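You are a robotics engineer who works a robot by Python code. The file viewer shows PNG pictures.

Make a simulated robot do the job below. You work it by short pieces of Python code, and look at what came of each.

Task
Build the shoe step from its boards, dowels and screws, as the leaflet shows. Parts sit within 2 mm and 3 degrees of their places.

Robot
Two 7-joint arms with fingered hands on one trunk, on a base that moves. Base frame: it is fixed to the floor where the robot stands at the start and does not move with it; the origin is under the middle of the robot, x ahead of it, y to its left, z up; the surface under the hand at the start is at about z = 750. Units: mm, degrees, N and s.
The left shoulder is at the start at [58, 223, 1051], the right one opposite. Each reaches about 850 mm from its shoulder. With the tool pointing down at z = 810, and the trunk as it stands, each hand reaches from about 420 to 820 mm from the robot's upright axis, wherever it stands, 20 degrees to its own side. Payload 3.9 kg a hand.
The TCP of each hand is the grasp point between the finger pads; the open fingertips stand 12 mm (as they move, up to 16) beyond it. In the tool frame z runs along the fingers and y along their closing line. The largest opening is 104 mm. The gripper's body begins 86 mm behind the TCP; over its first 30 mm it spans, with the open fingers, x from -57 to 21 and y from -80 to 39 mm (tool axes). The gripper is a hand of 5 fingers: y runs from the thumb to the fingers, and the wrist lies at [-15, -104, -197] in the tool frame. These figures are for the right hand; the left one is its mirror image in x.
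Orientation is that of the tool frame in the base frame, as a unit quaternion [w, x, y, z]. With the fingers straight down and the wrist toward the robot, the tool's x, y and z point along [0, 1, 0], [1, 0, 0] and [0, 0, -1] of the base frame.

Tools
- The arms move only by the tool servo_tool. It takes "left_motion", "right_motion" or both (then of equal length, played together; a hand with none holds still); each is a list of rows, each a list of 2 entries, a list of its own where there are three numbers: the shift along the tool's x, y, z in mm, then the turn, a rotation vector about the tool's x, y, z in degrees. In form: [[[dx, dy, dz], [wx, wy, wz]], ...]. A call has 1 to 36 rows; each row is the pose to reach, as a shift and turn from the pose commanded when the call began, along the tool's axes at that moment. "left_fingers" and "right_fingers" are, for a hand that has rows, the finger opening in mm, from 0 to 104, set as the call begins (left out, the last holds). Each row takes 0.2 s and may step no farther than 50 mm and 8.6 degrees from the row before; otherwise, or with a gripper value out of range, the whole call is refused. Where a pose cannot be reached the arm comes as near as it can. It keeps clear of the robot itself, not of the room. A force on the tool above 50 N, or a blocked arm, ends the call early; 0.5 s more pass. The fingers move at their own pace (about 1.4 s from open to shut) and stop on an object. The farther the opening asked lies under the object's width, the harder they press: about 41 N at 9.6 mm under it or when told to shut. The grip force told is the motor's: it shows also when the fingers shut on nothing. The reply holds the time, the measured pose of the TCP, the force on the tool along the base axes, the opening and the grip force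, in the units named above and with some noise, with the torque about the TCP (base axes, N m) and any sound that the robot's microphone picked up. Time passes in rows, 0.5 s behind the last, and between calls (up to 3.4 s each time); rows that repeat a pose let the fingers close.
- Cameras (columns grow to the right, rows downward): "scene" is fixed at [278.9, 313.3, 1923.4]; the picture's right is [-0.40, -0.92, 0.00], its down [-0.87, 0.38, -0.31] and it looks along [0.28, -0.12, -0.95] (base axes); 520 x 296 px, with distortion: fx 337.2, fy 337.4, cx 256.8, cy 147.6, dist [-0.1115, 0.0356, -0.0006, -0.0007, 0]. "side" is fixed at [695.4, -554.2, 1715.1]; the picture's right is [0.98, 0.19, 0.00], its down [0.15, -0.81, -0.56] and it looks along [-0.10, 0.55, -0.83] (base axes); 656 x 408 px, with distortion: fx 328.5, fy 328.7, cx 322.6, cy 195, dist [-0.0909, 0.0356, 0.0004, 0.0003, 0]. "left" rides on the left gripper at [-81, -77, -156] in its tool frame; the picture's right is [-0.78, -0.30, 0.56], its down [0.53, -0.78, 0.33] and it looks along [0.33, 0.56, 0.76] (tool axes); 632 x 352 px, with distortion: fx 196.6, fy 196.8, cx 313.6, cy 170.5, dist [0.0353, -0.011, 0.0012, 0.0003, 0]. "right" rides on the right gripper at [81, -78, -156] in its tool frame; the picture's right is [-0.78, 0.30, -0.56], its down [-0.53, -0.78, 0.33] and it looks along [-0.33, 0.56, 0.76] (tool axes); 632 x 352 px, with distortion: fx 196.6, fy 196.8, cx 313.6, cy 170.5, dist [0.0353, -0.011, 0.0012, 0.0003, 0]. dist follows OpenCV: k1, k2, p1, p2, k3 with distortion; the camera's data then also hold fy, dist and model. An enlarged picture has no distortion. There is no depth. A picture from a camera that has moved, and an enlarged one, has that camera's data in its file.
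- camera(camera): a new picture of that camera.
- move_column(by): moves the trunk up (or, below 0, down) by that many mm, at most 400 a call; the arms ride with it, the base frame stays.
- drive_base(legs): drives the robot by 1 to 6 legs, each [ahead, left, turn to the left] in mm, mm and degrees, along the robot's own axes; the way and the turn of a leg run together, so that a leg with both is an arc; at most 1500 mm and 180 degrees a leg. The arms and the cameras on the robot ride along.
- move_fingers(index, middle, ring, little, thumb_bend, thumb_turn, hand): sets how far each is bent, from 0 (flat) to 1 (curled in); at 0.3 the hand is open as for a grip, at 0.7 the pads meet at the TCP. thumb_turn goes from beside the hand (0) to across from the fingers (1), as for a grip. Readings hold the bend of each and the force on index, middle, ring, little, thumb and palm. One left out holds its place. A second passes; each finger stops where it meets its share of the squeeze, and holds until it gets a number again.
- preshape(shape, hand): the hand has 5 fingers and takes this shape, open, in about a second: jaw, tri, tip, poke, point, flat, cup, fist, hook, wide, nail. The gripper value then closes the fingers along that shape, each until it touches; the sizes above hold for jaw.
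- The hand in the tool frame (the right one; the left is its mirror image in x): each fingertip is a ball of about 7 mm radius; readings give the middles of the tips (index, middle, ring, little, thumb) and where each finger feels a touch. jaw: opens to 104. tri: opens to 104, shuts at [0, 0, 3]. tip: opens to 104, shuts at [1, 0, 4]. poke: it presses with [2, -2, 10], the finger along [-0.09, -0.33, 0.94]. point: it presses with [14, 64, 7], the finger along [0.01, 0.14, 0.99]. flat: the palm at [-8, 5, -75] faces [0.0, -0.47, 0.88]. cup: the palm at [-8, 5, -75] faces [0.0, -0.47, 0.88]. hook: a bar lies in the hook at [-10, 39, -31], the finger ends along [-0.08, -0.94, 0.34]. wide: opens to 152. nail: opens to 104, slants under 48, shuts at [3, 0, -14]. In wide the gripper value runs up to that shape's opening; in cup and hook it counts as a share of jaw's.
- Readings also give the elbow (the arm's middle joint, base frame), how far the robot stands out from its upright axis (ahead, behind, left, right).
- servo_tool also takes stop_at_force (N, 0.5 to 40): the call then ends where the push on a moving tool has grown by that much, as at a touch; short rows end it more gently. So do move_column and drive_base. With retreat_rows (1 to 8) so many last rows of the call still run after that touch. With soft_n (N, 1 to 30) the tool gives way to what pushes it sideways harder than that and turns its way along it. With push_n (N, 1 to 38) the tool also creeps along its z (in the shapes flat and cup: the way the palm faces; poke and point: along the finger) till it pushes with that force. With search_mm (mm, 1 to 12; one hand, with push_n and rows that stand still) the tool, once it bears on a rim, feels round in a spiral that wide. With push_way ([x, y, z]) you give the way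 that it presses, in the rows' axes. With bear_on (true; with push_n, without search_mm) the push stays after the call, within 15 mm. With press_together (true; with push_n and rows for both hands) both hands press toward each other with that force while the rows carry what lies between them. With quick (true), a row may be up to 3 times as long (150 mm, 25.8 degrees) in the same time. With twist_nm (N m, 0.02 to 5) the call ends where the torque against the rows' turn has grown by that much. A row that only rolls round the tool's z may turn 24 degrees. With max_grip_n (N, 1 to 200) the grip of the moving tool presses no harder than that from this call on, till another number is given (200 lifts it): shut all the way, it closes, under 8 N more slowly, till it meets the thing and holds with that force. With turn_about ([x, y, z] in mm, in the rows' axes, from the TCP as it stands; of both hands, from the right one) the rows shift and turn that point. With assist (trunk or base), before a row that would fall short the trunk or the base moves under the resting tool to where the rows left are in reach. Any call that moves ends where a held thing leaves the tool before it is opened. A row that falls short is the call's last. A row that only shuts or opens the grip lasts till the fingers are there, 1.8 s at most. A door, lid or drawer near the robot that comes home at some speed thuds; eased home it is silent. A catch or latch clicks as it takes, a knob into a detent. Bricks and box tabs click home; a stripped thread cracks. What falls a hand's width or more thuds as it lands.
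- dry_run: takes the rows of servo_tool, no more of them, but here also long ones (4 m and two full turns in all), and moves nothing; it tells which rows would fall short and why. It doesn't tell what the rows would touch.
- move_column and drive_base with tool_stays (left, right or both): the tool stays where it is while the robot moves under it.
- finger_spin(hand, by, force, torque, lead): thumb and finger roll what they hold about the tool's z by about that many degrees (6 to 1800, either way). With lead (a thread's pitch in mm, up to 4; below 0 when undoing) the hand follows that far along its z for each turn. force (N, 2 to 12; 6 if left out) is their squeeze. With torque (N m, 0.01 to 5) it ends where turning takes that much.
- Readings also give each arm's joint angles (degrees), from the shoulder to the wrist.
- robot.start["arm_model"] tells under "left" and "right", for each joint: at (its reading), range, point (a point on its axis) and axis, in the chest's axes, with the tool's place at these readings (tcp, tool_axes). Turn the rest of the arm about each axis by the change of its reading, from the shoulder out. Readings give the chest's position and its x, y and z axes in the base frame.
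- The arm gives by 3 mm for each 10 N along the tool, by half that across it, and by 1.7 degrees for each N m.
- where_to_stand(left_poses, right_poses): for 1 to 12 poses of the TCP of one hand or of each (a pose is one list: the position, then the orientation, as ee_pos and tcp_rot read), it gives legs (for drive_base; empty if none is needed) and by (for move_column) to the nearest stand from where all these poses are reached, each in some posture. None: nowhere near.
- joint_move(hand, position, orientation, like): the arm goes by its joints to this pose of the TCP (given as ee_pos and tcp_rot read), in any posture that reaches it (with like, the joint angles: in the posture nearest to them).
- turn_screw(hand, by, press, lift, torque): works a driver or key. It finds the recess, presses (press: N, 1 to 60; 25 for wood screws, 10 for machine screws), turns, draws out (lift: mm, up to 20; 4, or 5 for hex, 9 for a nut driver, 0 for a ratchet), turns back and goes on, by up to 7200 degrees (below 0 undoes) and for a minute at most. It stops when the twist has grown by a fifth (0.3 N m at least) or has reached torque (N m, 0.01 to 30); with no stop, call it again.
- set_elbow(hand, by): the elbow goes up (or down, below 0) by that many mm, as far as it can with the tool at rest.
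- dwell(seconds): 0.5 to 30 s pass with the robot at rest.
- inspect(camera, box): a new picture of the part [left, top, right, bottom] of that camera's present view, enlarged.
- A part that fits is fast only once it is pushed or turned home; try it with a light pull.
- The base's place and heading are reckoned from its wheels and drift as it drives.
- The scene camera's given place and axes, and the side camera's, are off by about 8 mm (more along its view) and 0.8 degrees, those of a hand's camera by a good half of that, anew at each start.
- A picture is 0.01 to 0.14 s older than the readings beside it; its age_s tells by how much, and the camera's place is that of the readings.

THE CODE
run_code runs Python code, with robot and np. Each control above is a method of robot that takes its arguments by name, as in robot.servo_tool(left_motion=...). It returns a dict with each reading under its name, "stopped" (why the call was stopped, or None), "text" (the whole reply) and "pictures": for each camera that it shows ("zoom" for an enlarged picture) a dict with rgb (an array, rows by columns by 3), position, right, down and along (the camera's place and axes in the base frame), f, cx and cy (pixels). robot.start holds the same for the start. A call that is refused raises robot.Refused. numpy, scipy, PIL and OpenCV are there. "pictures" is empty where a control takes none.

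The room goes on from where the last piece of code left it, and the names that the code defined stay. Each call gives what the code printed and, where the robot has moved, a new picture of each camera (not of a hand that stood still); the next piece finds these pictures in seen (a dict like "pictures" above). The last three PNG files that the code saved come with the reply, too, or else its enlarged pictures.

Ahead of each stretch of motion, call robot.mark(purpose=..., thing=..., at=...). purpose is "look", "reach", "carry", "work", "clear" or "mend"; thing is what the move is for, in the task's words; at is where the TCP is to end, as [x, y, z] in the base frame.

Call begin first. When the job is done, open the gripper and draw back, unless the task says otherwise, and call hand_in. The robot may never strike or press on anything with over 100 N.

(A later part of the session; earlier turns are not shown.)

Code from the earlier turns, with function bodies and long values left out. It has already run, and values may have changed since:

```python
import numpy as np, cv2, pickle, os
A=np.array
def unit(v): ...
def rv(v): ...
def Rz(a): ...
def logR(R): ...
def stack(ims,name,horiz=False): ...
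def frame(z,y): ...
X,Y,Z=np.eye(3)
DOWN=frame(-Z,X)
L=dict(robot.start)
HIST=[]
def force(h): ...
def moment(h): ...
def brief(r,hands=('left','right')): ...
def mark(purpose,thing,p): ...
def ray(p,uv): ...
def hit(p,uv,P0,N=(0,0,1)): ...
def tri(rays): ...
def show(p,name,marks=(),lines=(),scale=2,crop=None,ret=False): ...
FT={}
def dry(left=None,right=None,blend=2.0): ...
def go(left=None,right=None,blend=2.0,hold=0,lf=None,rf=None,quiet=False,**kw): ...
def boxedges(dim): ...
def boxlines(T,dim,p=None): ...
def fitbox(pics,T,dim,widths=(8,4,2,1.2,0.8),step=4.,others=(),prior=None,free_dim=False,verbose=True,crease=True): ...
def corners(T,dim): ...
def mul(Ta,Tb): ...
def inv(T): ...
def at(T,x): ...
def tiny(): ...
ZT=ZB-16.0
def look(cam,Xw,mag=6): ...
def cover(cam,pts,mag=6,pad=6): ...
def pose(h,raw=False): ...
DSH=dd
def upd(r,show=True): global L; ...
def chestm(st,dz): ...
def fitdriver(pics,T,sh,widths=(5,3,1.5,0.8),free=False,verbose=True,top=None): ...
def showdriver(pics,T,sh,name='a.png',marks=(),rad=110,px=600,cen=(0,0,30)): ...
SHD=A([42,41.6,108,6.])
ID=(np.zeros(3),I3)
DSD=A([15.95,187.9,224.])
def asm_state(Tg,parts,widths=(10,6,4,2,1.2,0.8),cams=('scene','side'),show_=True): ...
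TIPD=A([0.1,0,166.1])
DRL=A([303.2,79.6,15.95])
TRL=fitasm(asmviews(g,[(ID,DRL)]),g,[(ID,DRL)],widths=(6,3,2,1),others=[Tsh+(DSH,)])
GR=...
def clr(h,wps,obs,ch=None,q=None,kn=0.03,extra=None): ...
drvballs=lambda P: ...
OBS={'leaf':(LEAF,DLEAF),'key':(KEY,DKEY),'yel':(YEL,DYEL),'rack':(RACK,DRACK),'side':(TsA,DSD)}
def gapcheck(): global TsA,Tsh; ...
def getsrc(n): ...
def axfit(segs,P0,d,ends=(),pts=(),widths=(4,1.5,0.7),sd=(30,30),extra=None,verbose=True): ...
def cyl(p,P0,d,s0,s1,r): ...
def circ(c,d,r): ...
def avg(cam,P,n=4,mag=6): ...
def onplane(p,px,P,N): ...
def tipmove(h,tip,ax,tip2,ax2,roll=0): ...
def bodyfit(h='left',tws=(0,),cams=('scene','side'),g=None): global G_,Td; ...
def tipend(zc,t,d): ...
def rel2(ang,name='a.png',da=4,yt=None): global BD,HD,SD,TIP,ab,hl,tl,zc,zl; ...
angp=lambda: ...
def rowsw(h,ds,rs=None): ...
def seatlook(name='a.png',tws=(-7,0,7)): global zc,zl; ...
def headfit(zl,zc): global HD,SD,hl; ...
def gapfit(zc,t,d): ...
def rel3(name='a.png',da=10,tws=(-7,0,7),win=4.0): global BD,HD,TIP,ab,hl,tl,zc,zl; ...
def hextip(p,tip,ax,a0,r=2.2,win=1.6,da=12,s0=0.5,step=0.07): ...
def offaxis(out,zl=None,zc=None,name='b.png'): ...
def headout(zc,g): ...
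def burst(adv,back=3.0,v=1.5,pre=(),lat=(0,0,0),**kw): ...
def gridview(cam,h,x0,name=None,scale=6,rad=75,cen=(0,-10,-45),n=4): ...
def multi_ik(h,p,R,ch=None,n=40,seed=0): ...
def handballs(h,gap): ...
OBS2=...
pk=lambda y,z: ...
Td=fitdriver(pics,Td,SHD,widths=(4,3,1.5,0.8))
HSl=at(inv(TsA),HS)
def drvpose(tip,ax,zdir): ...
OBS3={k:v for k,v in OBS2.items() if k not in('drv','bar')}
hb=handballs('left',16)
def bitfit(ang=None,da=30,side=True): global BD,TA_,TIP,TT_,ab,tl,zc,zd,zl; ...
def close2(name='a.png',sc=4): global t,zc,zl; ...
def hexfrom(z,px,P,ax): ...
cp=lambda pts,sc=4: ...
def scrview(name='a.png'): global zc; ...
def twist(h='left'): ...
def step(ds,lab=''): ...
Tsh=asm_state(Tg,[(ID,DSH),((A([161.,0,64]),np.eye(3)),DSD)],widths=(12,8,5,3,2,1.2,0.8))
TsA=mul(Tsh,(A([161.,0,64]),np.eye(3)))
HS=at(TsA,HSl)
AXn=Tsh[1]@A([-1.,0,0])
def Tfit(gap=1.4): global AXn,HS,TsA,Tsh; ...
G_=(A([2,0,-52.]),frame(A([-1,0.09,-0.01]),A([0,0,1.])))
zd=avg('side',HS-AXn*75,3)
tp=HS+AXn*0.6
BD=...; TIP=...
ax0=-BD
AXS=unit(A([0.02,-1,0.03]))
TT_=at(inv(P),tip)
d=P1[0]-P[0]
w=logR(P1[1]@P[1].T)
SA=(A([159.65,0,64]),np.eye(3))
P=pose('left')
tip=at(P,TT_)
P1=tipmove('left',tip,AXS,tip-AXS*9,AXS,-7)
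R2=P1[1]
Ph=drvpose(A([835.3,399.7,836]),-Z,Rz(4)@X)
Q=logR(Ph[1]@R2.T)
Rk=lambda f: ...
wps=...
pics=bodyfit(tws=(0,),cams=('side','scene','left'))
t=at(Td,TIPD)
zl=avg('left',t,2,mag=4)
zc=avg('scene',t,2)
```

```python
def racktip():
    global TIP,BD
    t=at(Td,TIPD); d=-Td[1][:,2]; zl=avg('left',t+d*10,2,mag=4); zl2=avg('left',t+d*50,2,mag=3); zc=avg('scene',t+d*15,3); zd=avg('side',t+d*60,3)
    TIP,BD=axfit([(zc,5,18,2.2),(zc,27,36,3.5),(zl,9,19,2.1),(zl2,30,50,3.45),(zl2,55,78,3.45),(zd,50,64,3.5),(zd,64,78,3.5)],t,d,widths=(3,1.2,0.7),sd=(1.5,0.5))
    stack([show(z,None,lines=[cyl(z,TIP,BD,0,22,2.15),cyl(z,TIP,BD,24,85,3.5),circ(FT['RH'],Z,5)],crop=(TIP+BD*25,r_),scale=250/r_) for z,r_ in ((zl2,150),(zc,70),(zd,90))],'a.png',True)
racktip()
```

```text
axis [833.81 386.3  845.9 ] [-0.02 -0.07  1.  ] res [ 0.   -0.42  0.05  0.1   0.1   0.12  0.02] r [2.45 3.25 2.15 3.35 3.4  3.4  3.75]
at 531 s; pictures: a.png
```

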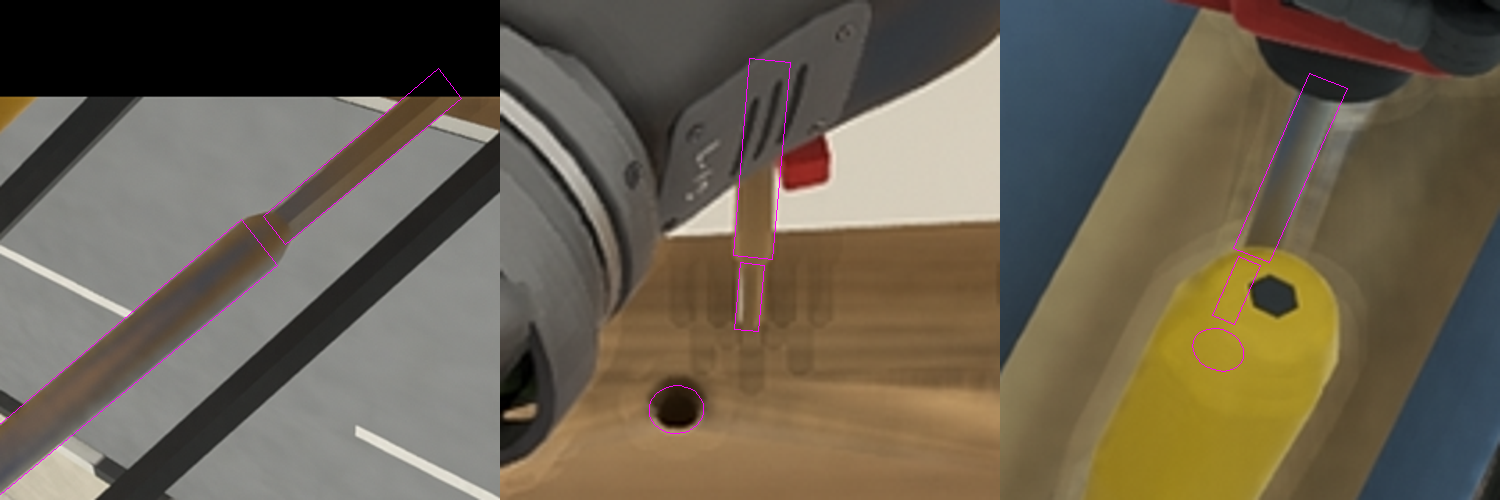

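```python
P1=tipmove('left',TIP,unit(A([0.025,0.058,-1])),A([835.6,399.8,833.]),-Z,2); print(P1[0].round(1))
r=go(left=[(P1[0],P1[1],9,3),(P1[0]-[0,0,36],P1[1],6),(P1[0]-[0,0,42],P1[1],3),(P1[0]-[0,0,78],P1[1],6)],blend=1.0,stop_at_force=6)
pics=bodyfit(tws=(0,),cams=('side','scene','left')); t=at(Td,TIPD); print(Td[0].round(1),t.round(1),Td[1][:,2].round(3)); tiny()
```

```text
[886.  401.9 994.8]
t=535.7 stopped=None | left joints allow a turn about the tool's z of: [30.0, -100.0] | stops so far: 1, the hardest at 52 N
  L [886.2 401.  917.6] z [ 1.    0.01 -0.04] y [ 0.   -0.99 -0.14] F [1.4 0.1 0.7] M [ 0.07  0.08 -0.03] gap 10.4 grip 80.9 q [ 85  18 -86  57 -21  -2   5]
  driver in tool [  2.4  -2.2 -55.5] [ 70.  -70.  -84.9] [(0.35, -85)]
[830.9 402.4 922.5] [832.3 397.4 756.5] [ 0.01 -0.03 -1.  ]
at 536 s; pictures: scene, left, side
```

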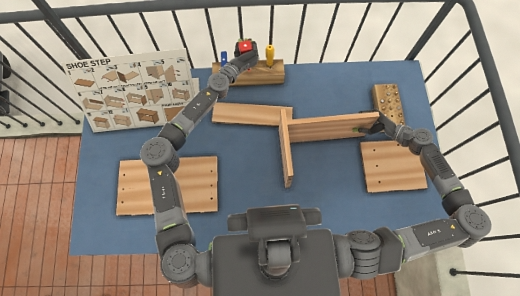

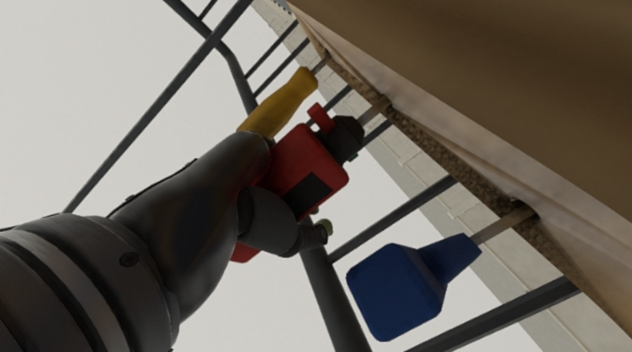

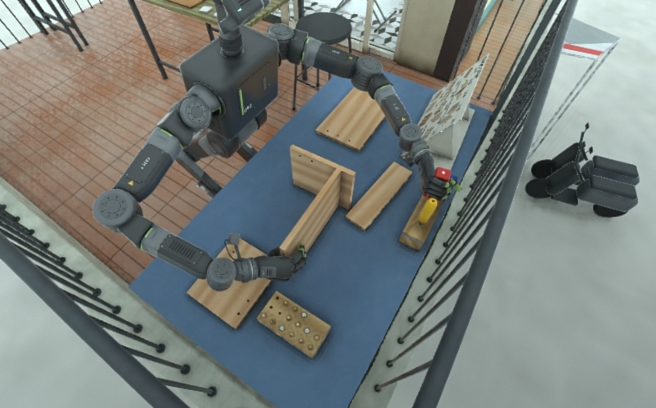

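```python
p,R=pose('left'); Rp=Rz(-5)@DOWN; park=A([600,610,900.]); Q=logR(Rp@R.T); Rk=lambda f:rv(Q*f)@R
wps=[(p+[-0.5,0.5,0],R,0.3),(p+[-6,2.5,0],R,3),(p+[-95,3,4],R,18),(p+[-140,20,12],R,30),(A([660,520,925.]),Rk(0.6)),(park,Rp)]
OBS2['side']=(TsA,DSD); clr('left',wps[2:],OBS2,extra=handballs('left',54),q=A([88,30,-95,85,-25,-15,15.]))
mark('clear','electric driver',park)
r=go(left=wps,blend=1.0,lf=54,max_grip_n=200); print(L['left_shape'],L['left_bend'])
Tg=(A([833,399,922.]),Rz(9)@DOWN); pics=[cover(c,list(corners(Tg,SHD[:3]+6)),6,pad=8) for c in ('side','scene')]
Td=fitdriver(pics,Tg,SHD,widths=(5,3,1.5,0.8)); print(at(Td,TIPD).round(1)); Tfit(0.05)
```

```text
err 0.0 marg 25 {'leaf': 65, 'key': 45, 'yel': 33, 'rack': 78, 'side': 93, 'drv': 5, 'bar': 34, 'rail': 61} rail 174 end [ 86  60 -70 116  61 -77  49]
t=542.8 stopped=None | left joints allow a turn about the tool's z of: [200.0, -150.0] | stops so far: 1, the hardest at 52 N
  L [599.3 612.6 898.7] z [ 0.  0. -1.] y [ 1.   -0.09  0.  ] F [-0.8  0.1 -0.4] M [-0.02  0.01  0.  ] gap 53.6 grip 0.0 q [ 88  61 -72 116  61 -75  50]
jaw [0.49, 0.49, 0.49, 0.49, 0.5, 1.0]
driver [833. 399. 922.] z [ 0.  0. -1.] y [0.99 0.16 0.  ] sd [10. 10. 10. 10. 10. 10.] [] 
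[833.  399.1 755.9]
asm [561.95 129.63 848.47] sd [0.01 0.01 0.02 0.01 0.   0.  ] [('scene', 570, 466), ('side', 510, 500)]
  gap 0.05 [ 0.01 -0.01  0.  ] side moved [ 0.01 -0.04 -0.05] [0.01 0.01 0.  ]
hole [556.6 297.1 844.2] shelf axis [ 0.03 -1.    0.02] roll -0.02
at 543 s; pictures: scene, left, side, a.png
```

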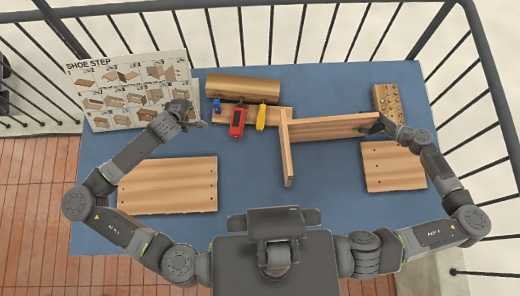

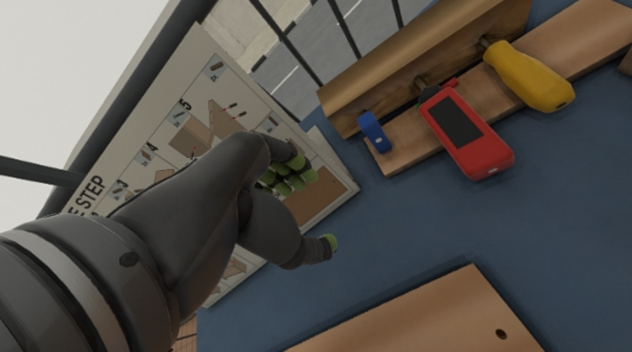

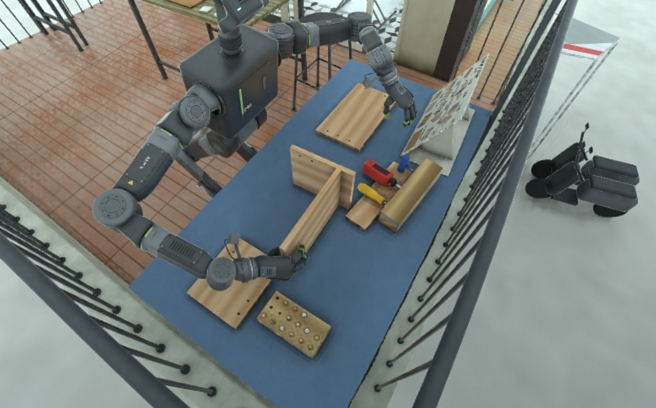

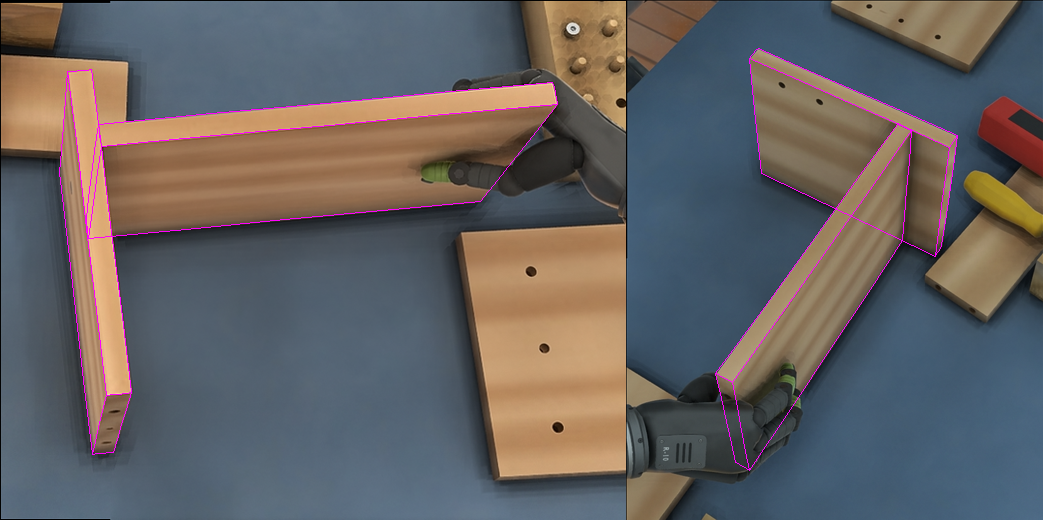

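```python
print([l for l in HIST[-1]['text'].split('\n') if not l.startswith(('left_','right_'))])
c0=A([730,400,790.])
z1=avg('scene',c0,3,mag=4); z2=avg('side',c0,3,mag=4); z3=avg('left',c0,2,mag=2)
stack([show(z1,None,scale=2.2),show(z2,None,scale=1.75),show(z3,None,scale=1.8)],'a.png')
```

```text
['time_s: 542.8', "left joints allow a turn about the tool's z of: [200.0, -150.0]", 'trunk travel left (down, up): [-191.0, 200.0]', 'robot x, y, heading: [209.8, 307.8, -20.8]', 'stands out: [588.0, 418.0, 573.0, 604.0]', 'chest position: [219.8, 302.7, 1075.1]', 'chest axes: [[0.9247, -0.3522, -0.1446], [0.3561, 0.9345, 0.0007], [0.1349, -0.0521, 0.9895]]', 'stops so far: 1, the hardest at 52 N']
at 543 s; pictures: none, as the robot has not moved
```

View /workdir/runs/start0/a.png

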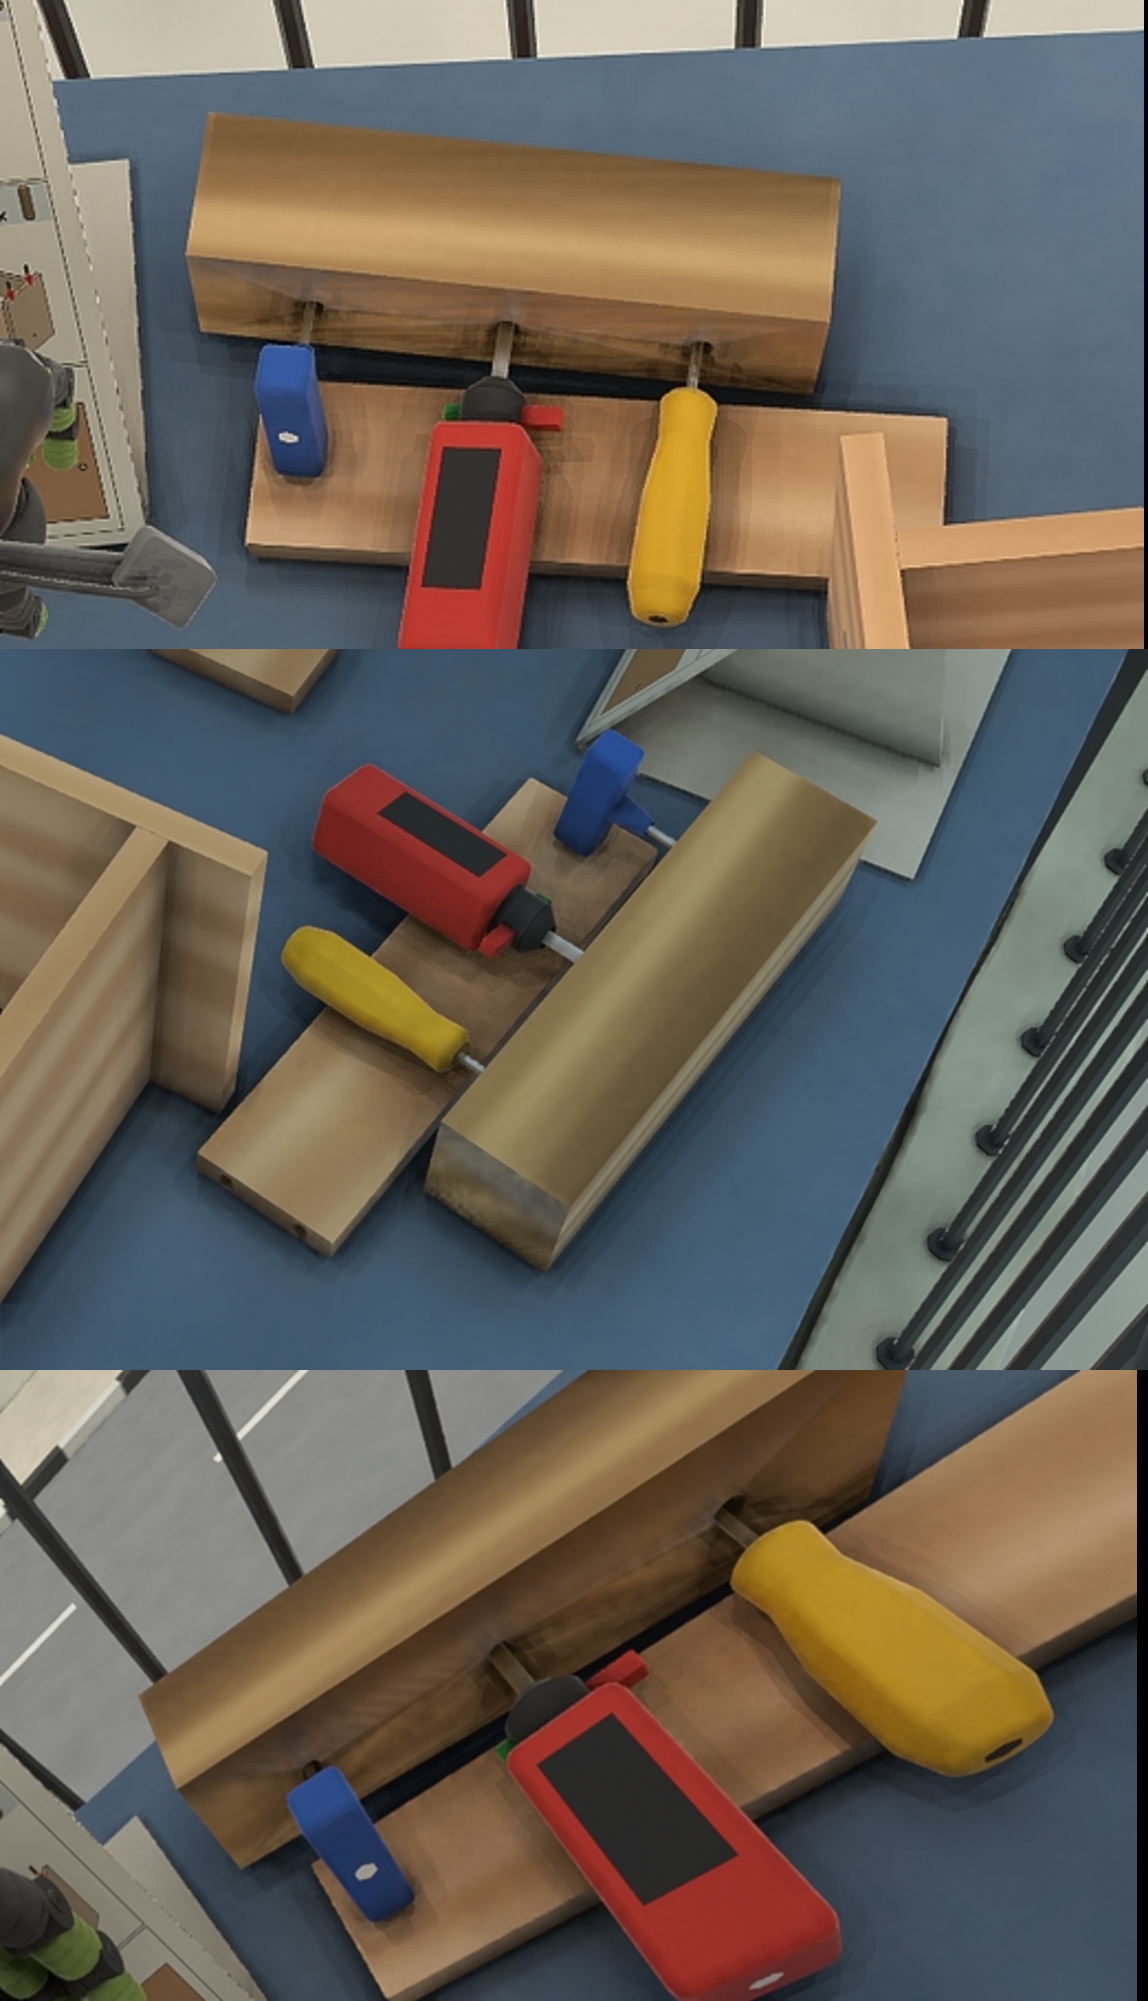

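```python
sc=lambda q:A(q)/2.2; sd_=lambda q:(A(q)-[0,649])/1.75
C={}
for k,a,b in (('fbl',(210,113),(877,822)),('fbr',(840,180),(565,1204)),('ftr',(829,322),(441,1120)),('ftl',(187,254),(754,752)),('ntr',(813,392),(426,1192))):
    C[k],res=tri([ray(z1,sc(a)),ray(z2,sd_(b))]); print(k,C[k].round(1),res)
C['nbr']=hit(z2,sd_((546,1270)),ZT) if True else None; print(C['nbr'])
ey=unit(C['fbl']-C['fbr']+C['ftl']-C['ftr']); ez=unit(C['ftr']-C['fbr']+C['ftl']-C['fbl']); ez=unit(ez-ey*(ez@ey)); ex=np.cross(ey,ez)
DRK=A([np.linalg.norm(C['ftr']-C['ntr']),np.linalg.norm(C['fbl']-C['fbr']),np.linalg.norm(C['ftr']-C['fbr'])]); Rk_=np.stack([ex,ey,ez],1)
TRK=((C['fbl']+C['fbr']+C['ftl']+C['ftr'])/4-ex*DRK[0]/2,Rk_); print(DRK,TRK, np.degrees(np.arccos(ez[2])))
print(getsrc('fitbox')[:900])
```

```text
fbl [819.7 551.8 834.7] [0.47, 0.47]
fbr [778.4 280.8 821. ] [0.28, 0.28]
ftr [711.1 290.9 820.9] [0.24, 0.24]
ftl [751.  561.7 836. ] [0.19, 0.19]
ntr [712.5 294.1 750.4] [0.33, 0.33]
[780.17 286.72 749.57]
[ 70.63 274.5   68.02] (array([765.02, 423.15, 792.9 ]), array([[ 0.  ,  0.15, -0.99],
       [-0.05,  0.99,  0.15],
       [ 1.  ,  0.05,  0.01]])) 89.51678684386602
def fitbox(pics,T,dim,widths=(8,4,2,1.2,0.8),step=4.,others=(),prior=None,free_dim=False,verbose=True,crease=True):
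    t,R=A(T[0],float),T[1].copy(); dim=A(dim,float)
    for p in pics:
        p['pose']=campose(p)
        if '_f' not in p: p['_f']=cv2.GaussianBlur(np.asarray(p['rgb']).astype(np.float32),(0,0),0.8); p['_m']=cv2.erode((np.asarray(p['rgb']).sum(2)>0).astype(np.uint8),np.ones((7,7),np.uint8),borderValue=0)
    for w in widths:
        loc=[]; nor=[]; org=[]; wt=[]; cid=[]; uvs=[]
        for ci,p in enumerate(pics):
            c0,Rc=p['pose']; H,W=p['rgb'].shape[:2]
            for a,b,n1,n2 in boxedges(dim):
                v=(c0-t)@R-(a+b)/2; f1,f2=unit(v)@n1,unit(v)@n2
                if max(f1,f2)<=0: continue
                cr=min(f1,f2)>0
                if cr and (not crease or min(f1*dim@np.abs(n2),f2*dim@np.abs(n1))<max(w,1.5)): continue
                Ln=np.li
at 543 s; pictures: none, as the robot has not moved
```

```python
pics=[cover(c,list(corners(TRK,DRK+8)),6,pad=8) for c in ('scene','side')]
o=fitbox(pics,TRK,DRK,widths=(4,2,1.2,0.8),free_dim=True); print(o)
TRK,DRK=(o[0],o[1]) if isinstance(o[0],tuple) else (o,DRK)
hl_,res=tri([ray(z1,sc((507,327)))]+[(TRK[0]+TRK[1]@[0,0,34],TRK[1][:,1])]); print('middle hole',hl_,res)
ax=-TRK[1][:,2]; tip=at(TRK,[0,0,34])+ax*62.2
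best=None
for roll in (-30,-15,0,15,30):
    Rd=rv(ax*roll)@frame(ax,TRK[1][:,1]); Tg=(tip-Rd@TIPD,Rd); pd=[cover(c,list(corners(Tg,SHD[:3]+10)),6 if c!='left' else 3,pad=8) for c in ('side','scene','left')] if best is None else pd
    T_=fitdriver(pd,Tg,SHD,widths=(6,4,2.5,1.5,0.8)); best=T_ if roll==-15 or best is None else best
showdriver(pd,best,SHD,rad=90,px=500,name='b.png')
pr=[cover(c,list(corners(TRL,DRL+8)),6,pad=8) for c in ('scene','side')]; TRL2=fitbox(pr,TRL,DRL,widths=(5,3,1.5,0.8),others=[TRK+(DRK,),TsA+(DSD,)]); print(TRL[0],TRL2)
```

```text
fit [765.06 423.55 793.8 ] sd [0.01 0.02 0.03 0.01 0.02 0.01 0.06 0.03 0.02] [('scene', 272, 262, 0.03), ('side', 288, 280, 0.04)] [ 69.4  275.06  70.11]
((array([765.06, 423.55, 793.8 ]), array([[ 0.01,  0.14, -0.99],
       [-0.06,  0.99,  0.14],
       [ 1.  ,  0.06,  0.02]])), array([ 69.4 , 275.06,  70.11]))
middle hole [730.82 428.46 794.09] [0.66, 0.66]
driver [626.15 448.12 789.96] z [ 0.98 -0.18  0.02] y [ 0.18  0.96 -0.2 ] sd [0.02 0.02 0.03 0.08 0.06 0.02] [('side', 224, 185), ('scene', 247, 170), ('left', 254, 122)] 
driver [626.12 448.12 789.98] z [ 0.98 -0.18  0.02] y [ 0.18  0.96 -0.2 ] sd [0.03 0.01 0.03 0.09 0.06 0.02] [('side', 223, 173), ('scene', 247, 184), ('left', 252, 138)] 
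driver [626.13 448.12 789.97] z [ 0.98 -0.18  0.02] y [ 0.18  0.96 -0.2 ] sd [0.03 0.02 0.03 0.09 0.06 0.02] [('side', 223, 172), ('scene', 247, 178), ('left', 253, 125)] 
driver [624.95 445.47 791.64] z [ 0.98 -0.18  0.02] y [0.17 0.97 0.17] sd [0.05 0.02 0.04 0.09 0.1  0.04] [('side', 175, 86), ('scene', 135, 70), ('left', 131, 73)] 
driver [624.9  445.48 791.59] z [ 0.98 -0.18  0.02] y [0.17 0.97 0.17] sd [0.06 0.02 0.04 0.1  0.09 0.04] [('side', 172, 85), ('scene', 136, 68), ('left', 131, 70)] 
fit [668.13 392.81 757.7 ] sd [0.02 0.03 0.04 0.02 0.07 0.01] [('scene', 187, 142, 0.12), ('side', 208, 155, 0.13)] 
[668.9  392.56 758.02] (array([668.13, 392.81, 757.7 ]), array([[ 0.12, -0.99, -0.  ],
       [ 0.99,  0.12, -0.  ],
       [ 0.  , -0.  ,  1.  ]]))
at 543 s; pictures: b.png
```

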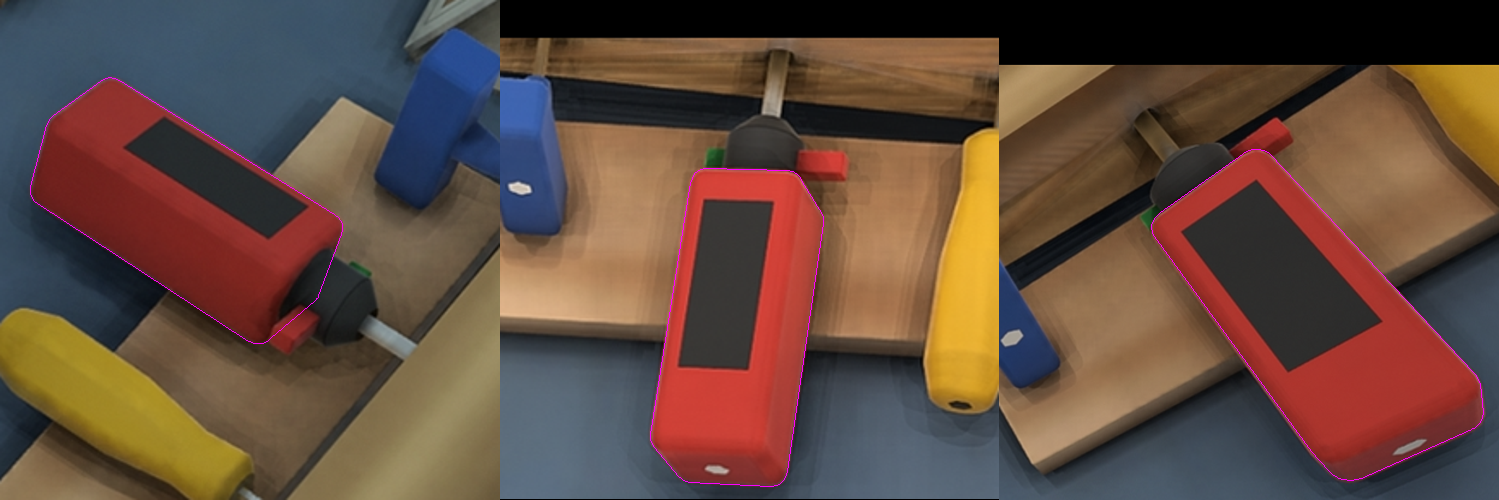

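```python
Td=best; TRL=TRL2; Td=(A([626.13,448.12,789.97]),frame(A([0.984,-0.177,0.02]),A([0.18,0.963,-0.2])))
eyh=unit(TRK[1][:,1]*[1,1,0]); exh=np.cross(eyh,Z); E0=at(TRK,[-34.7,0,-35.05]); print('edge',E0.round(1),eyh.round(3))
pin0=at(Td,[0,0,-22]); E=E0.copy(); E[2]=ZT; E=E+eyh*((pin0-E)@eyh)
def swing(th,sg,phi,xo=-3):
    """pinch point and hand pose with the rack raised by th"""
    f=min(1,th/12); r_=pin0-E; loc=A([r_@exh,r_@Z]); loc=loc*(1-f)+f*A([-(6+166.1+22),34.7]); c,s=np.cos(np.radians(th)),np.sin(np.radians(th))
    p=E+exh*(loc[0]*c+loc[1]*s)+Z*(-loc[0]*s+loc[1]*c)-eyh*f*((pin0-at(TRK,[0,0,0]))@eyh); z=exh*np.cos(np.radians(phi))-Z*np.sin(np.radians(phi)); R=frame(z,eyh*sg); return p-R@A([xo,0,3.5]),R
print(pin0.round(1),swing(0,1,50)[0].round(1),swing(12,1,50)[0].round(1),swing(90,1,70)[0].round(1))
for sg,ph in ((1,(50,70)),(1,(60,85)),(-1,(40,60))):
  for st in ((84,362,0),(84,200,0),(84,200,15)):
    ch=chestm(st,20); wp=[swing(t_,sg,ph[0]+(ph[1]-ph[0])*t_/90) for t_ in (0,30,60,90)]
    print('sg',sg,ph,st); o=multi_ik('left',wp[0][0],wp[0][1],ch=ch,n=6)
    if o: clr('left',wp,{'side':(TsA,DSD),'leaf':OBS['leaf']},ch=ch,q=o[0])
```

```text
edge [799.4 420.6 758.6] [0.14 0.99 0.  ]
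[604.5 452.  789.5] [600.  452.7 790.3] [613.9 445.5 824.6] [829.5 414.2 945.9]
sg 1 (50, 70) (84, 362, 0)
    [ 111    4 -131  108   60  -92 -155] marg 16 elbow [ 458.  596. 1133.] wrist [448. 369. 932.]
    [  22  -13  -31  107  -54 -100  106] marg 10 elbow [229. 502. 769.] wrist [448. 369. 932.]
    [ 21 -15 -30 108 124  97 -76] marg 8 elbow [222. 491. 771.] wrist [448. 369. 932.]
  err 87.7 marg 3 {'side': 16, 'leaf': 103} rail 182 end [ 127   -6 -144   77   75  -62 -169]
sg 1 (50, 70) (84, 200, 0)
    [ 18   0 -11 121 -37 -92  92] marg 23 elbow [208. 417. 753.] wrist [448. 369. 932.]
    [ 17  -6  -7 121 140  88 -93] marg 17 elbow [203. 386. 754.] wrist [448. 369. 932.]
    [ 112   35 -137  121   40  -89 -164] marg 8 elbow [ 408.  598. 1126.] wrist [448. 369. 932.]
  err 0.0 marg 7 {'side': 10, 'leaf': 115} rail 115 end [ 85 -10  -1  38 -39 -94  88]
sg 1 (50, 70) (84, 200, 15)
    [ 27  -3 -27 108 -34 -91  97] marg 20 elbow [202. 438. 770.] wrist [448. 369. 932.]
    [ 24 -10 -21 108 141  86 -89] marg 13 elbow [194. 398. 768.] wrist [448. 369. 932.]
    [  55   24  -65  108   -1 -104  137] marg 11 elbow [266. 603. 868.] wrist [448. 369. 932.]
    [ 114   12 -137  108   46  -78 -167] marg 5 elbow [ 365.  566. 1147.] wrist [448. 369. 932.]
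  err 23.2 marg 3 {'side': 16, 'leaf': 114} rail 148 end [102 -20 -85   8  48 -75 104]
sg 1 (60, 85) (84, 362, 0)
    [  27  -17  -28  104  -53 -107   97] marg 6 elbow [254. 483. 784.] wrist [475. 365. 954.]
    [ 113    5 -129  104   69  -89 -167] marg 5 elbow [ 456.  601. 1143.] wrist [475. 365. 954.]
    [ 26 -19 -26 104 124 104 -85] marg 4 elbow [246. 471. 786.] wrist [475. 365. 954.]
  err 54.2 marg 3 {'side': 15, 'leaf': 99} rail 144 end [102 -13 -77  21  41 -99 109]
sg 1 (60, 85) (84, 200, 0)
    [  24   -1  -10  117  -38 -102   84] marg 13 elbow [244. 413. 763.] wrist [475. 365. 954.]
    [  23  -11   -4  117  136   95 -103] marg 12 elbow [237. 362. 767.] wrist [475. 365. 954.]
    [  70   45  -80  117   26 -110  154] marg 5 elbow [353. 643. 962.] wrist [475. 365. 954.]
  err 42.4 marg 3 {'side': -7, 'leaf': 116} rail 108 end [102 -10  10   5 -45 -91  89]
sg 1 (60, 85) (84, 200, 15)
    [  33   -5  -26  104  -33 -100   90] marg 15 elbow [233. 431. 784.] wrist [475. 365. 954.]
    [ 29 -14 -19 104 139  94 -98] marg 9 elbow [225. 383. 784.] wrist [475. 365. 954.]
  err 53.1 marg 3 {'side': 15, 'leaf': 113} rail 156 end [104 -20 -91   8  55 -80  96]
sg -1 (40, 60) (84, 362, 0)
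    [  29   30  -27  115 -126   59  103] marg 29 elbow [256. 741. 810.] wrist [479. 576. 932.]
    [ 29  29 -26 115  54 -60 -78] marg 29 elbow [255. 738. 807.] wrist [479. 576. 932.]
    [ 56  50 -65 115  53 -34 -52] marg 29 elbow [307. 825. 928.] wrist [479. 576. 932.]
    [  86   52 -103  116   35  -19  -19] marg 28 elbow [ 346.  833. 1024.] wrist [479. 576. 932.]
  err 1.5 marg 5 {'side': 90, 'leaf': 75} rail 106 end [ 100   -3  -40    7 -100   72   76]
sg -1 (40, 60) (84, 200, 0)
    [ 22  55 -17 109 -91  49  80] marg 35 elbow [201. 688. 890.] wrist [479. 576. 932.]
    [ 71  74 -84 109 -61  21  67] marg 35 elbow [ 236.  732. 1023.] wrist [479. 576. 932.]
    [  19   44   -5  109   82  -61 -102] marg 35 elbow [199. 648. 842.] wrist [479. 576. 932.]
    [  59   73  -70  109  112  -24 -108] marg 35 elbow [ 229.  731. 1005.] wrist [479. 576. 932.]
    [118  -8 142 109 -64 -90 141] marg 5 elbow [ 448.  388. 1168.] wrist [479. 576. 932.]
  err 55.6 marg 3 {'side': 90, 'leaf': 78} rail 110 end [104   8 -46   5 -91  81  59]
sg -1 (40, 60) (84, 200, 15)
    [ 49  41 -44  96 -90  51  76] marg 48 elbow [195. 673. 888.] wrist [479. 576. 932.]
    [ 81  50 -92  96 -59  26  65] marg 48 elbow [ 221.  716. 1006.] wrist [479. 576. 932.]
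    [  41   33  -29   96   81  -62 -104] marg 48 elbow [194. 636. 846.] wrist [479. 576. 932.]
    [  67   49  -71   96  105  -35 -107] marg 48 elbow [207. 708. 958.] wrist [479. 576. 932.]
  err 56.2 marg 3 {'side': 90, 'leaf': 100} rail 157 end [100  -5 -57   5 -79  75  63]
at 543 s; pictures: none, as the robot has not moved
```

```python
pg,Rg=swing(0,-1,40,xo=2.5); Rg=rv(Z*-2)@Rg; pg=pin0-Rg@A([2.5,0,3.5])
p,R=pose('left'); Q=logR(Rg@R.T); Rk=lambda f:rv(Q*f)@R
OBSm={'side':(TsA,DSD),'leaf':OBS['leaf'],'rail':(TRL,DRL),'rack':(TRK,DRK),'top':((A([409.5,710,758.]),np.eye(3)),A([201,360,16.])),'table':((A([520,360,700.]),np.eye(3)),A([700,1300,100.6])),
      'yel':((at(TRK,[0,-80,100]),TRK[1]),A([32,32,130.])),'key':((at(TRK,[0,80,85]),TRK[1]),A([80,24,50.])),'drv':(Td,SHD[:3])}
wps=[(A([560,520,895.]),Rk(0.6)),(pg-Rg[:,2]*70,Rg),(pg-Rg[:,2]*12,Rg,22),(pg,Rg,8)]
print([w[0].round() for w in wps]); q=clr('left',wps,OBSm,extra=handballs('left',62))
wp=[swing(t_,-1,40+8*t_/90,xo=2.5) for t_ in (0,30,60,90)]; clr('left',wp,{k:OBSm[k] for k in('side','leaf','table')},q=q); dry(left=wps)
mark('mend','tool rack: take the driver as a handle to stand it up',pg)
r=go(left=wps,blend=1.2,hold=1,lf=62,max_grip_n=22)
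e=mul(inv(pose('left')),(pin0,Td[1])); print('pinch point in tool',e[0].round(1),L['left_finger forces'])
z1=look('scene',pin0,6); z2=look('side',pin0,6); stack([show(z1,None,scale=1.5),show(z2,None,scale=1.2)],'a.png',True)
```

```text
[array([560., 520., 895.]), array([547., 462., 835.]), array([591., 454., 798.]), array([600., 453., 790.])]
  err 0.0 marg 11 {'side': 97, 'leaf': 75, 'rail': 25, 'rack': 108, 'top': 30, 'table': 21, 'yel': 23, 'key': 51, 'drv': -22} rail 310 end [ 79  53 -93 115  50 -21 -38]
  err 0.0 marg 29 {'side': 89, 'leaf': 73, 'table': 21} rail 123 end [ 95  16 -72  46 104 -53 -92]
rows 21 every row is in reach
left fingertips at the last pose, as now bent (base frame): [[705.0, 175.0, 782.0], [714.0, 169.0, 795.0], [720.0, 165.0, 810.0], [719.0, 163.0, 830.0], [744.0, 232.0, 787.0]]
t=547.4 stopped=None | left joints allow a turn about the tool's z of: [220.0, -100.0] | stops so far: 1, the hardest at 52 N
  L [601.  451.3 789.6] z [ 0.76 -0.14 -0.64] y [-0.18 -0.98  0.  ] F [ 0.2 -0.6 -0.1] M [-0.02 -0.01  0.  ] gap 60.5 grip 0.0 q [ 82  53 -98 114  45 -19 -32]
pinch point in tool [ 2.  -1.3  2.6] [0.1, 0.0, 0.1, 0.0, 0.1, 0.0]
at 547 s; pictures: scene, left, side, a.png
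```

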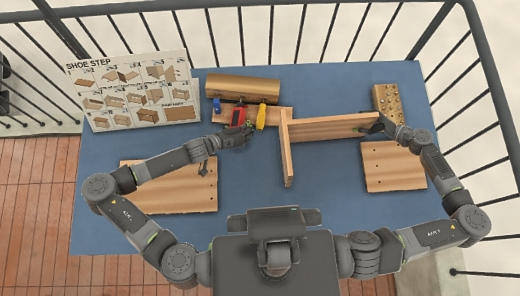

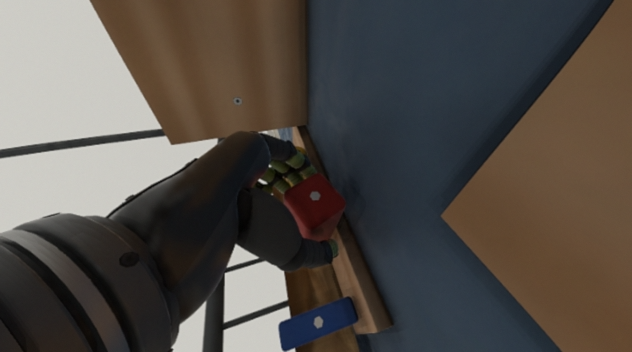

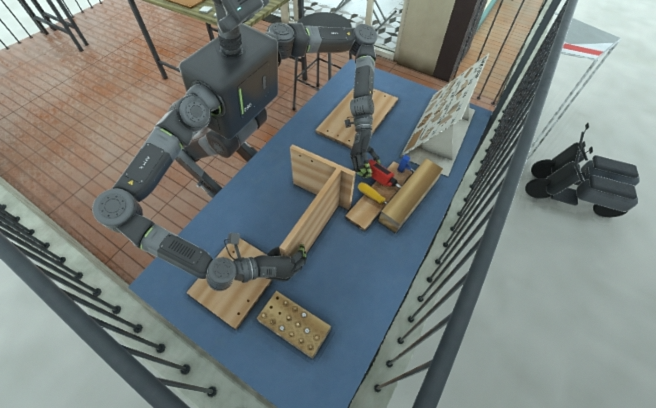

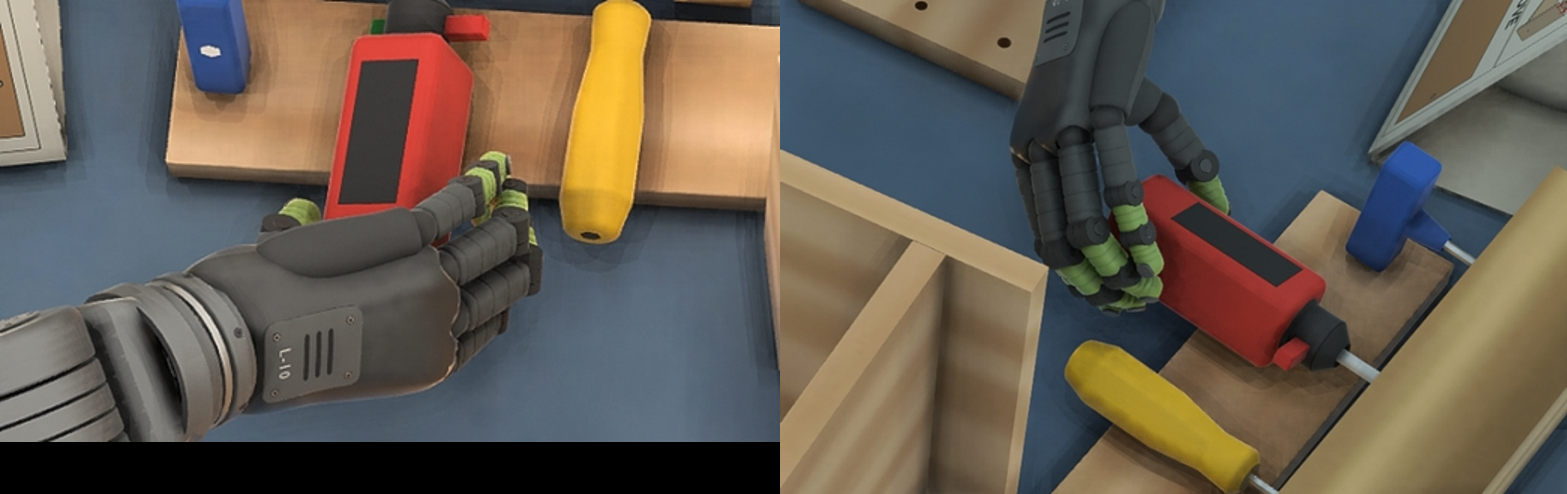

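```python
r=upd(robot.move_fingers(hand='left',index=0.60,middle=0.60,ring=0.45,little=0.42,thumb_bend=0.60,thumb_turn=1.0),False); brief(r,['left'])
print(L['left_fingertips'],L['left_finger forces'],L['left_bend'],L.get('left_touch'))
z1=look('scene',pin0,6); z2=look('side',pin0,6); stack([show(z1,None,scale=1.5),show(z2,None,scale=1.2)],'a.png',True)
```

```text
t=549.1 stopped=None | stops so far: 1, the hardest at 52 N
  L [599.6 452.5 789.4] z [ 0.76 -0.13 -0.64] y [-0.17 -0.98  0.  ] F [-2.1  1.   2.1] M [-0.01 -0.03  0.11] gap 41.5 grip 11.7 q [ 82  53 -98 115  45 -19 -32]
[[-6.7, 30.3, 4.6], [11.1, 25.2, 4.7], [28.3, 40.0, -0.3], [42.9, 44.8, -13.4], [1.0, -26.5, 4.7]] [5.0, 6.2, 0.1, 0.1, 11.8, 0.1] [0.52, 0.55, 0.45, 0.43, 0.62, 1.0] [[-7.7, 24.8, 5.6], [10.1, 20.6, 6.4], None, None, [2.0, -20.8, 3.5]]
at 549 s; pictures: scene, left, side, a.png
```

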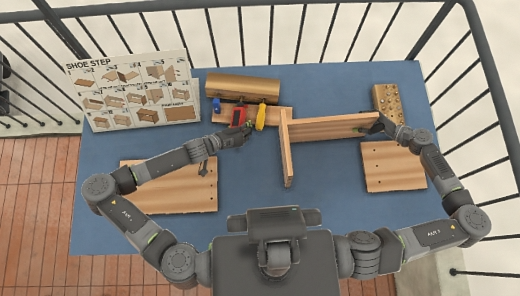

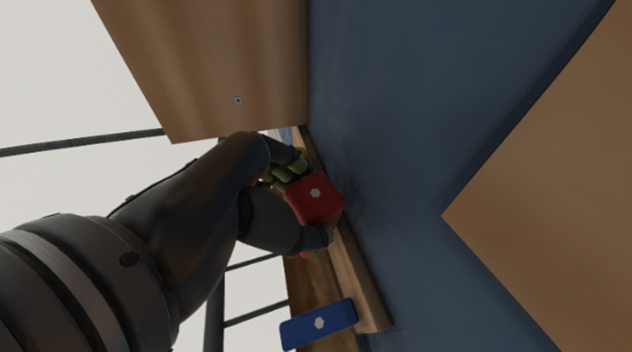

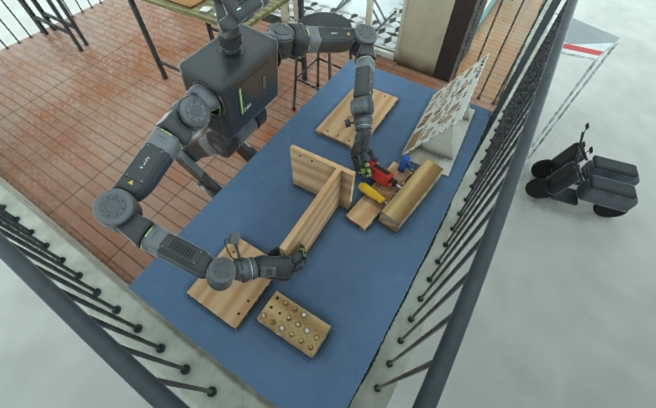

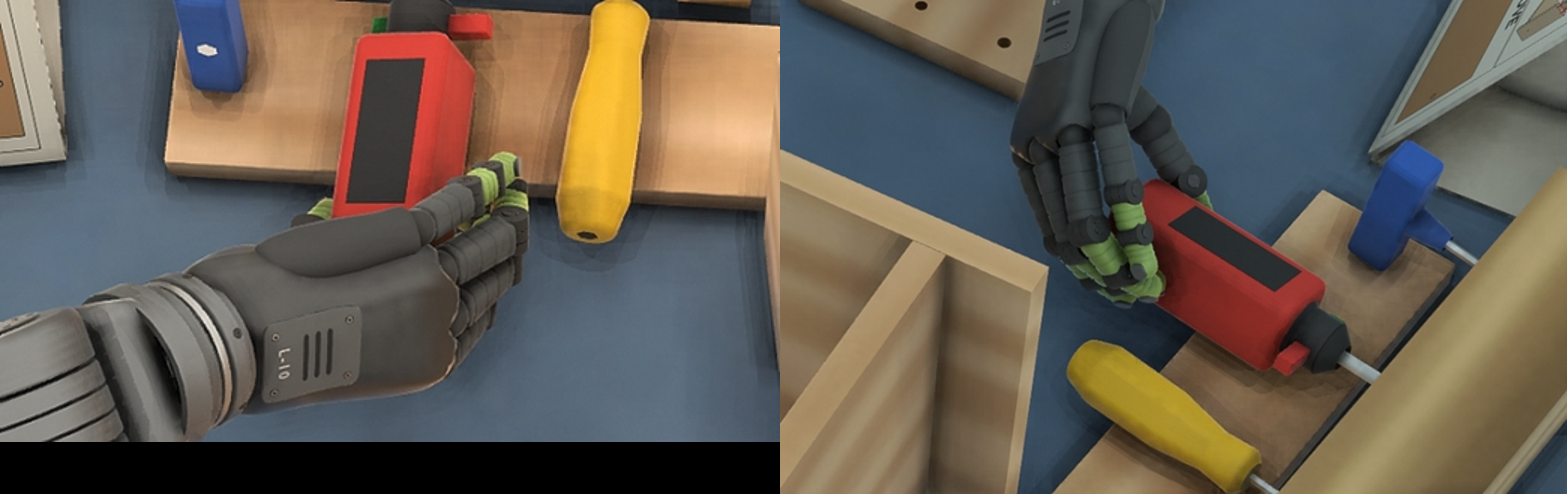

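```python
def swingpose(th,phi):
    p_,R_=swing(th,-1,phi,xo=2.5); return p_,rv(Z*-2*(1-min(1,th/45)))@R_
p,R=pose('left')
wps=[(p+[0,0,1.5],R,0.7)]+[swingpose(t_,40+8*t_/90)+(8,) for t_ in (5,10,15)]
print([w[0].round() for w in wps]); mark('mend','tool rack: swing it upright',swingpose(90,48)[0])
r=go(left=wps,blend=1.0,hold=1,max_grip_n=200,stop_at_force=14)
print(L['left_fingertips'],L['left_finger forces'],L['left_bend'])
def rackat(th): Q=rv(eyh*th); R0=np.stack([Z,eyh,-exh],1); c0=E0*[1,1,0]+[0,0,ZT]; return c0+Q@R0@A([34.7,0,35.05]),Q@R0
def rackfit(Tg,widths=(9,6,4,2,1.2,0.8)):
    global TRK
    pics=[cover(c,list(corners(Tg,DRK+30))+[at(Tg,[0,0,190])],6,pad=8) for c in ('scene','side')]; TRK=fitbox(pics,Tg,DRK,widths=widths)
    print('  tilt %.1f'%np.degrees(np.arccos(TRK[1][2,2])),'edge ends',at(TRK,[-34.7,-137,-35]).round(1),at(TRK,[-34.7,137,-35]).round(1))
    stack([show(p_,None,lines=boxlines(TRK,DRK) if False else [[at(TRK,a),at(TRK,b)] for a,b,_,_ in boxedges(DRK)],scale=1.2) for p_ in pics],'a.png',True)
rackfit(rackat(15))
```

```text
[array([600., 453., 791.]), array([605., 450., 805.]), array([611., 447., 819.]), array([618., 445., 834.])]
t=552.0 stopped=None | left joints allow a turn about the tool's z of: [220.0, -120.0] | stops so far: 1, the hardest at 52 N
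  L [616.5 443.7 831.9] z [ 0.74 -0.13 -0.66] y [-0.17 -0.98 -0.  ] F [-2.8  0.3 -4.3] M [-0.01  0.1  -0.15] gap 40.5 grip 11.6 q [  95   50 -104  113   58  -20  -35]
[[-6.7, 30.3, 4.6], [10.2, 25.3, 4.9], [28.3, 40.0, -0.3], [42.9, 44.8, -13.4], [-1.1, -26.2, 1.0]] [5.9, 5.0, 0.0, 0.1, 12.3, 0.0] [0.52, 0.55, 0.45, 0.43, 0.51, 1.0]
fit [774.96 424.34 792.29] sd [0.01 0.02 0.03 0.02 0.02 0.01] [('scene', 259, 207, 0.04), ('side', 226, 205, 0.06)] 
  tilt 76.9 edge ends [781.2 285.  750.6] [820.7 556.1 750.6]
at 552 s; pictures: scene, left, side, a.png
```

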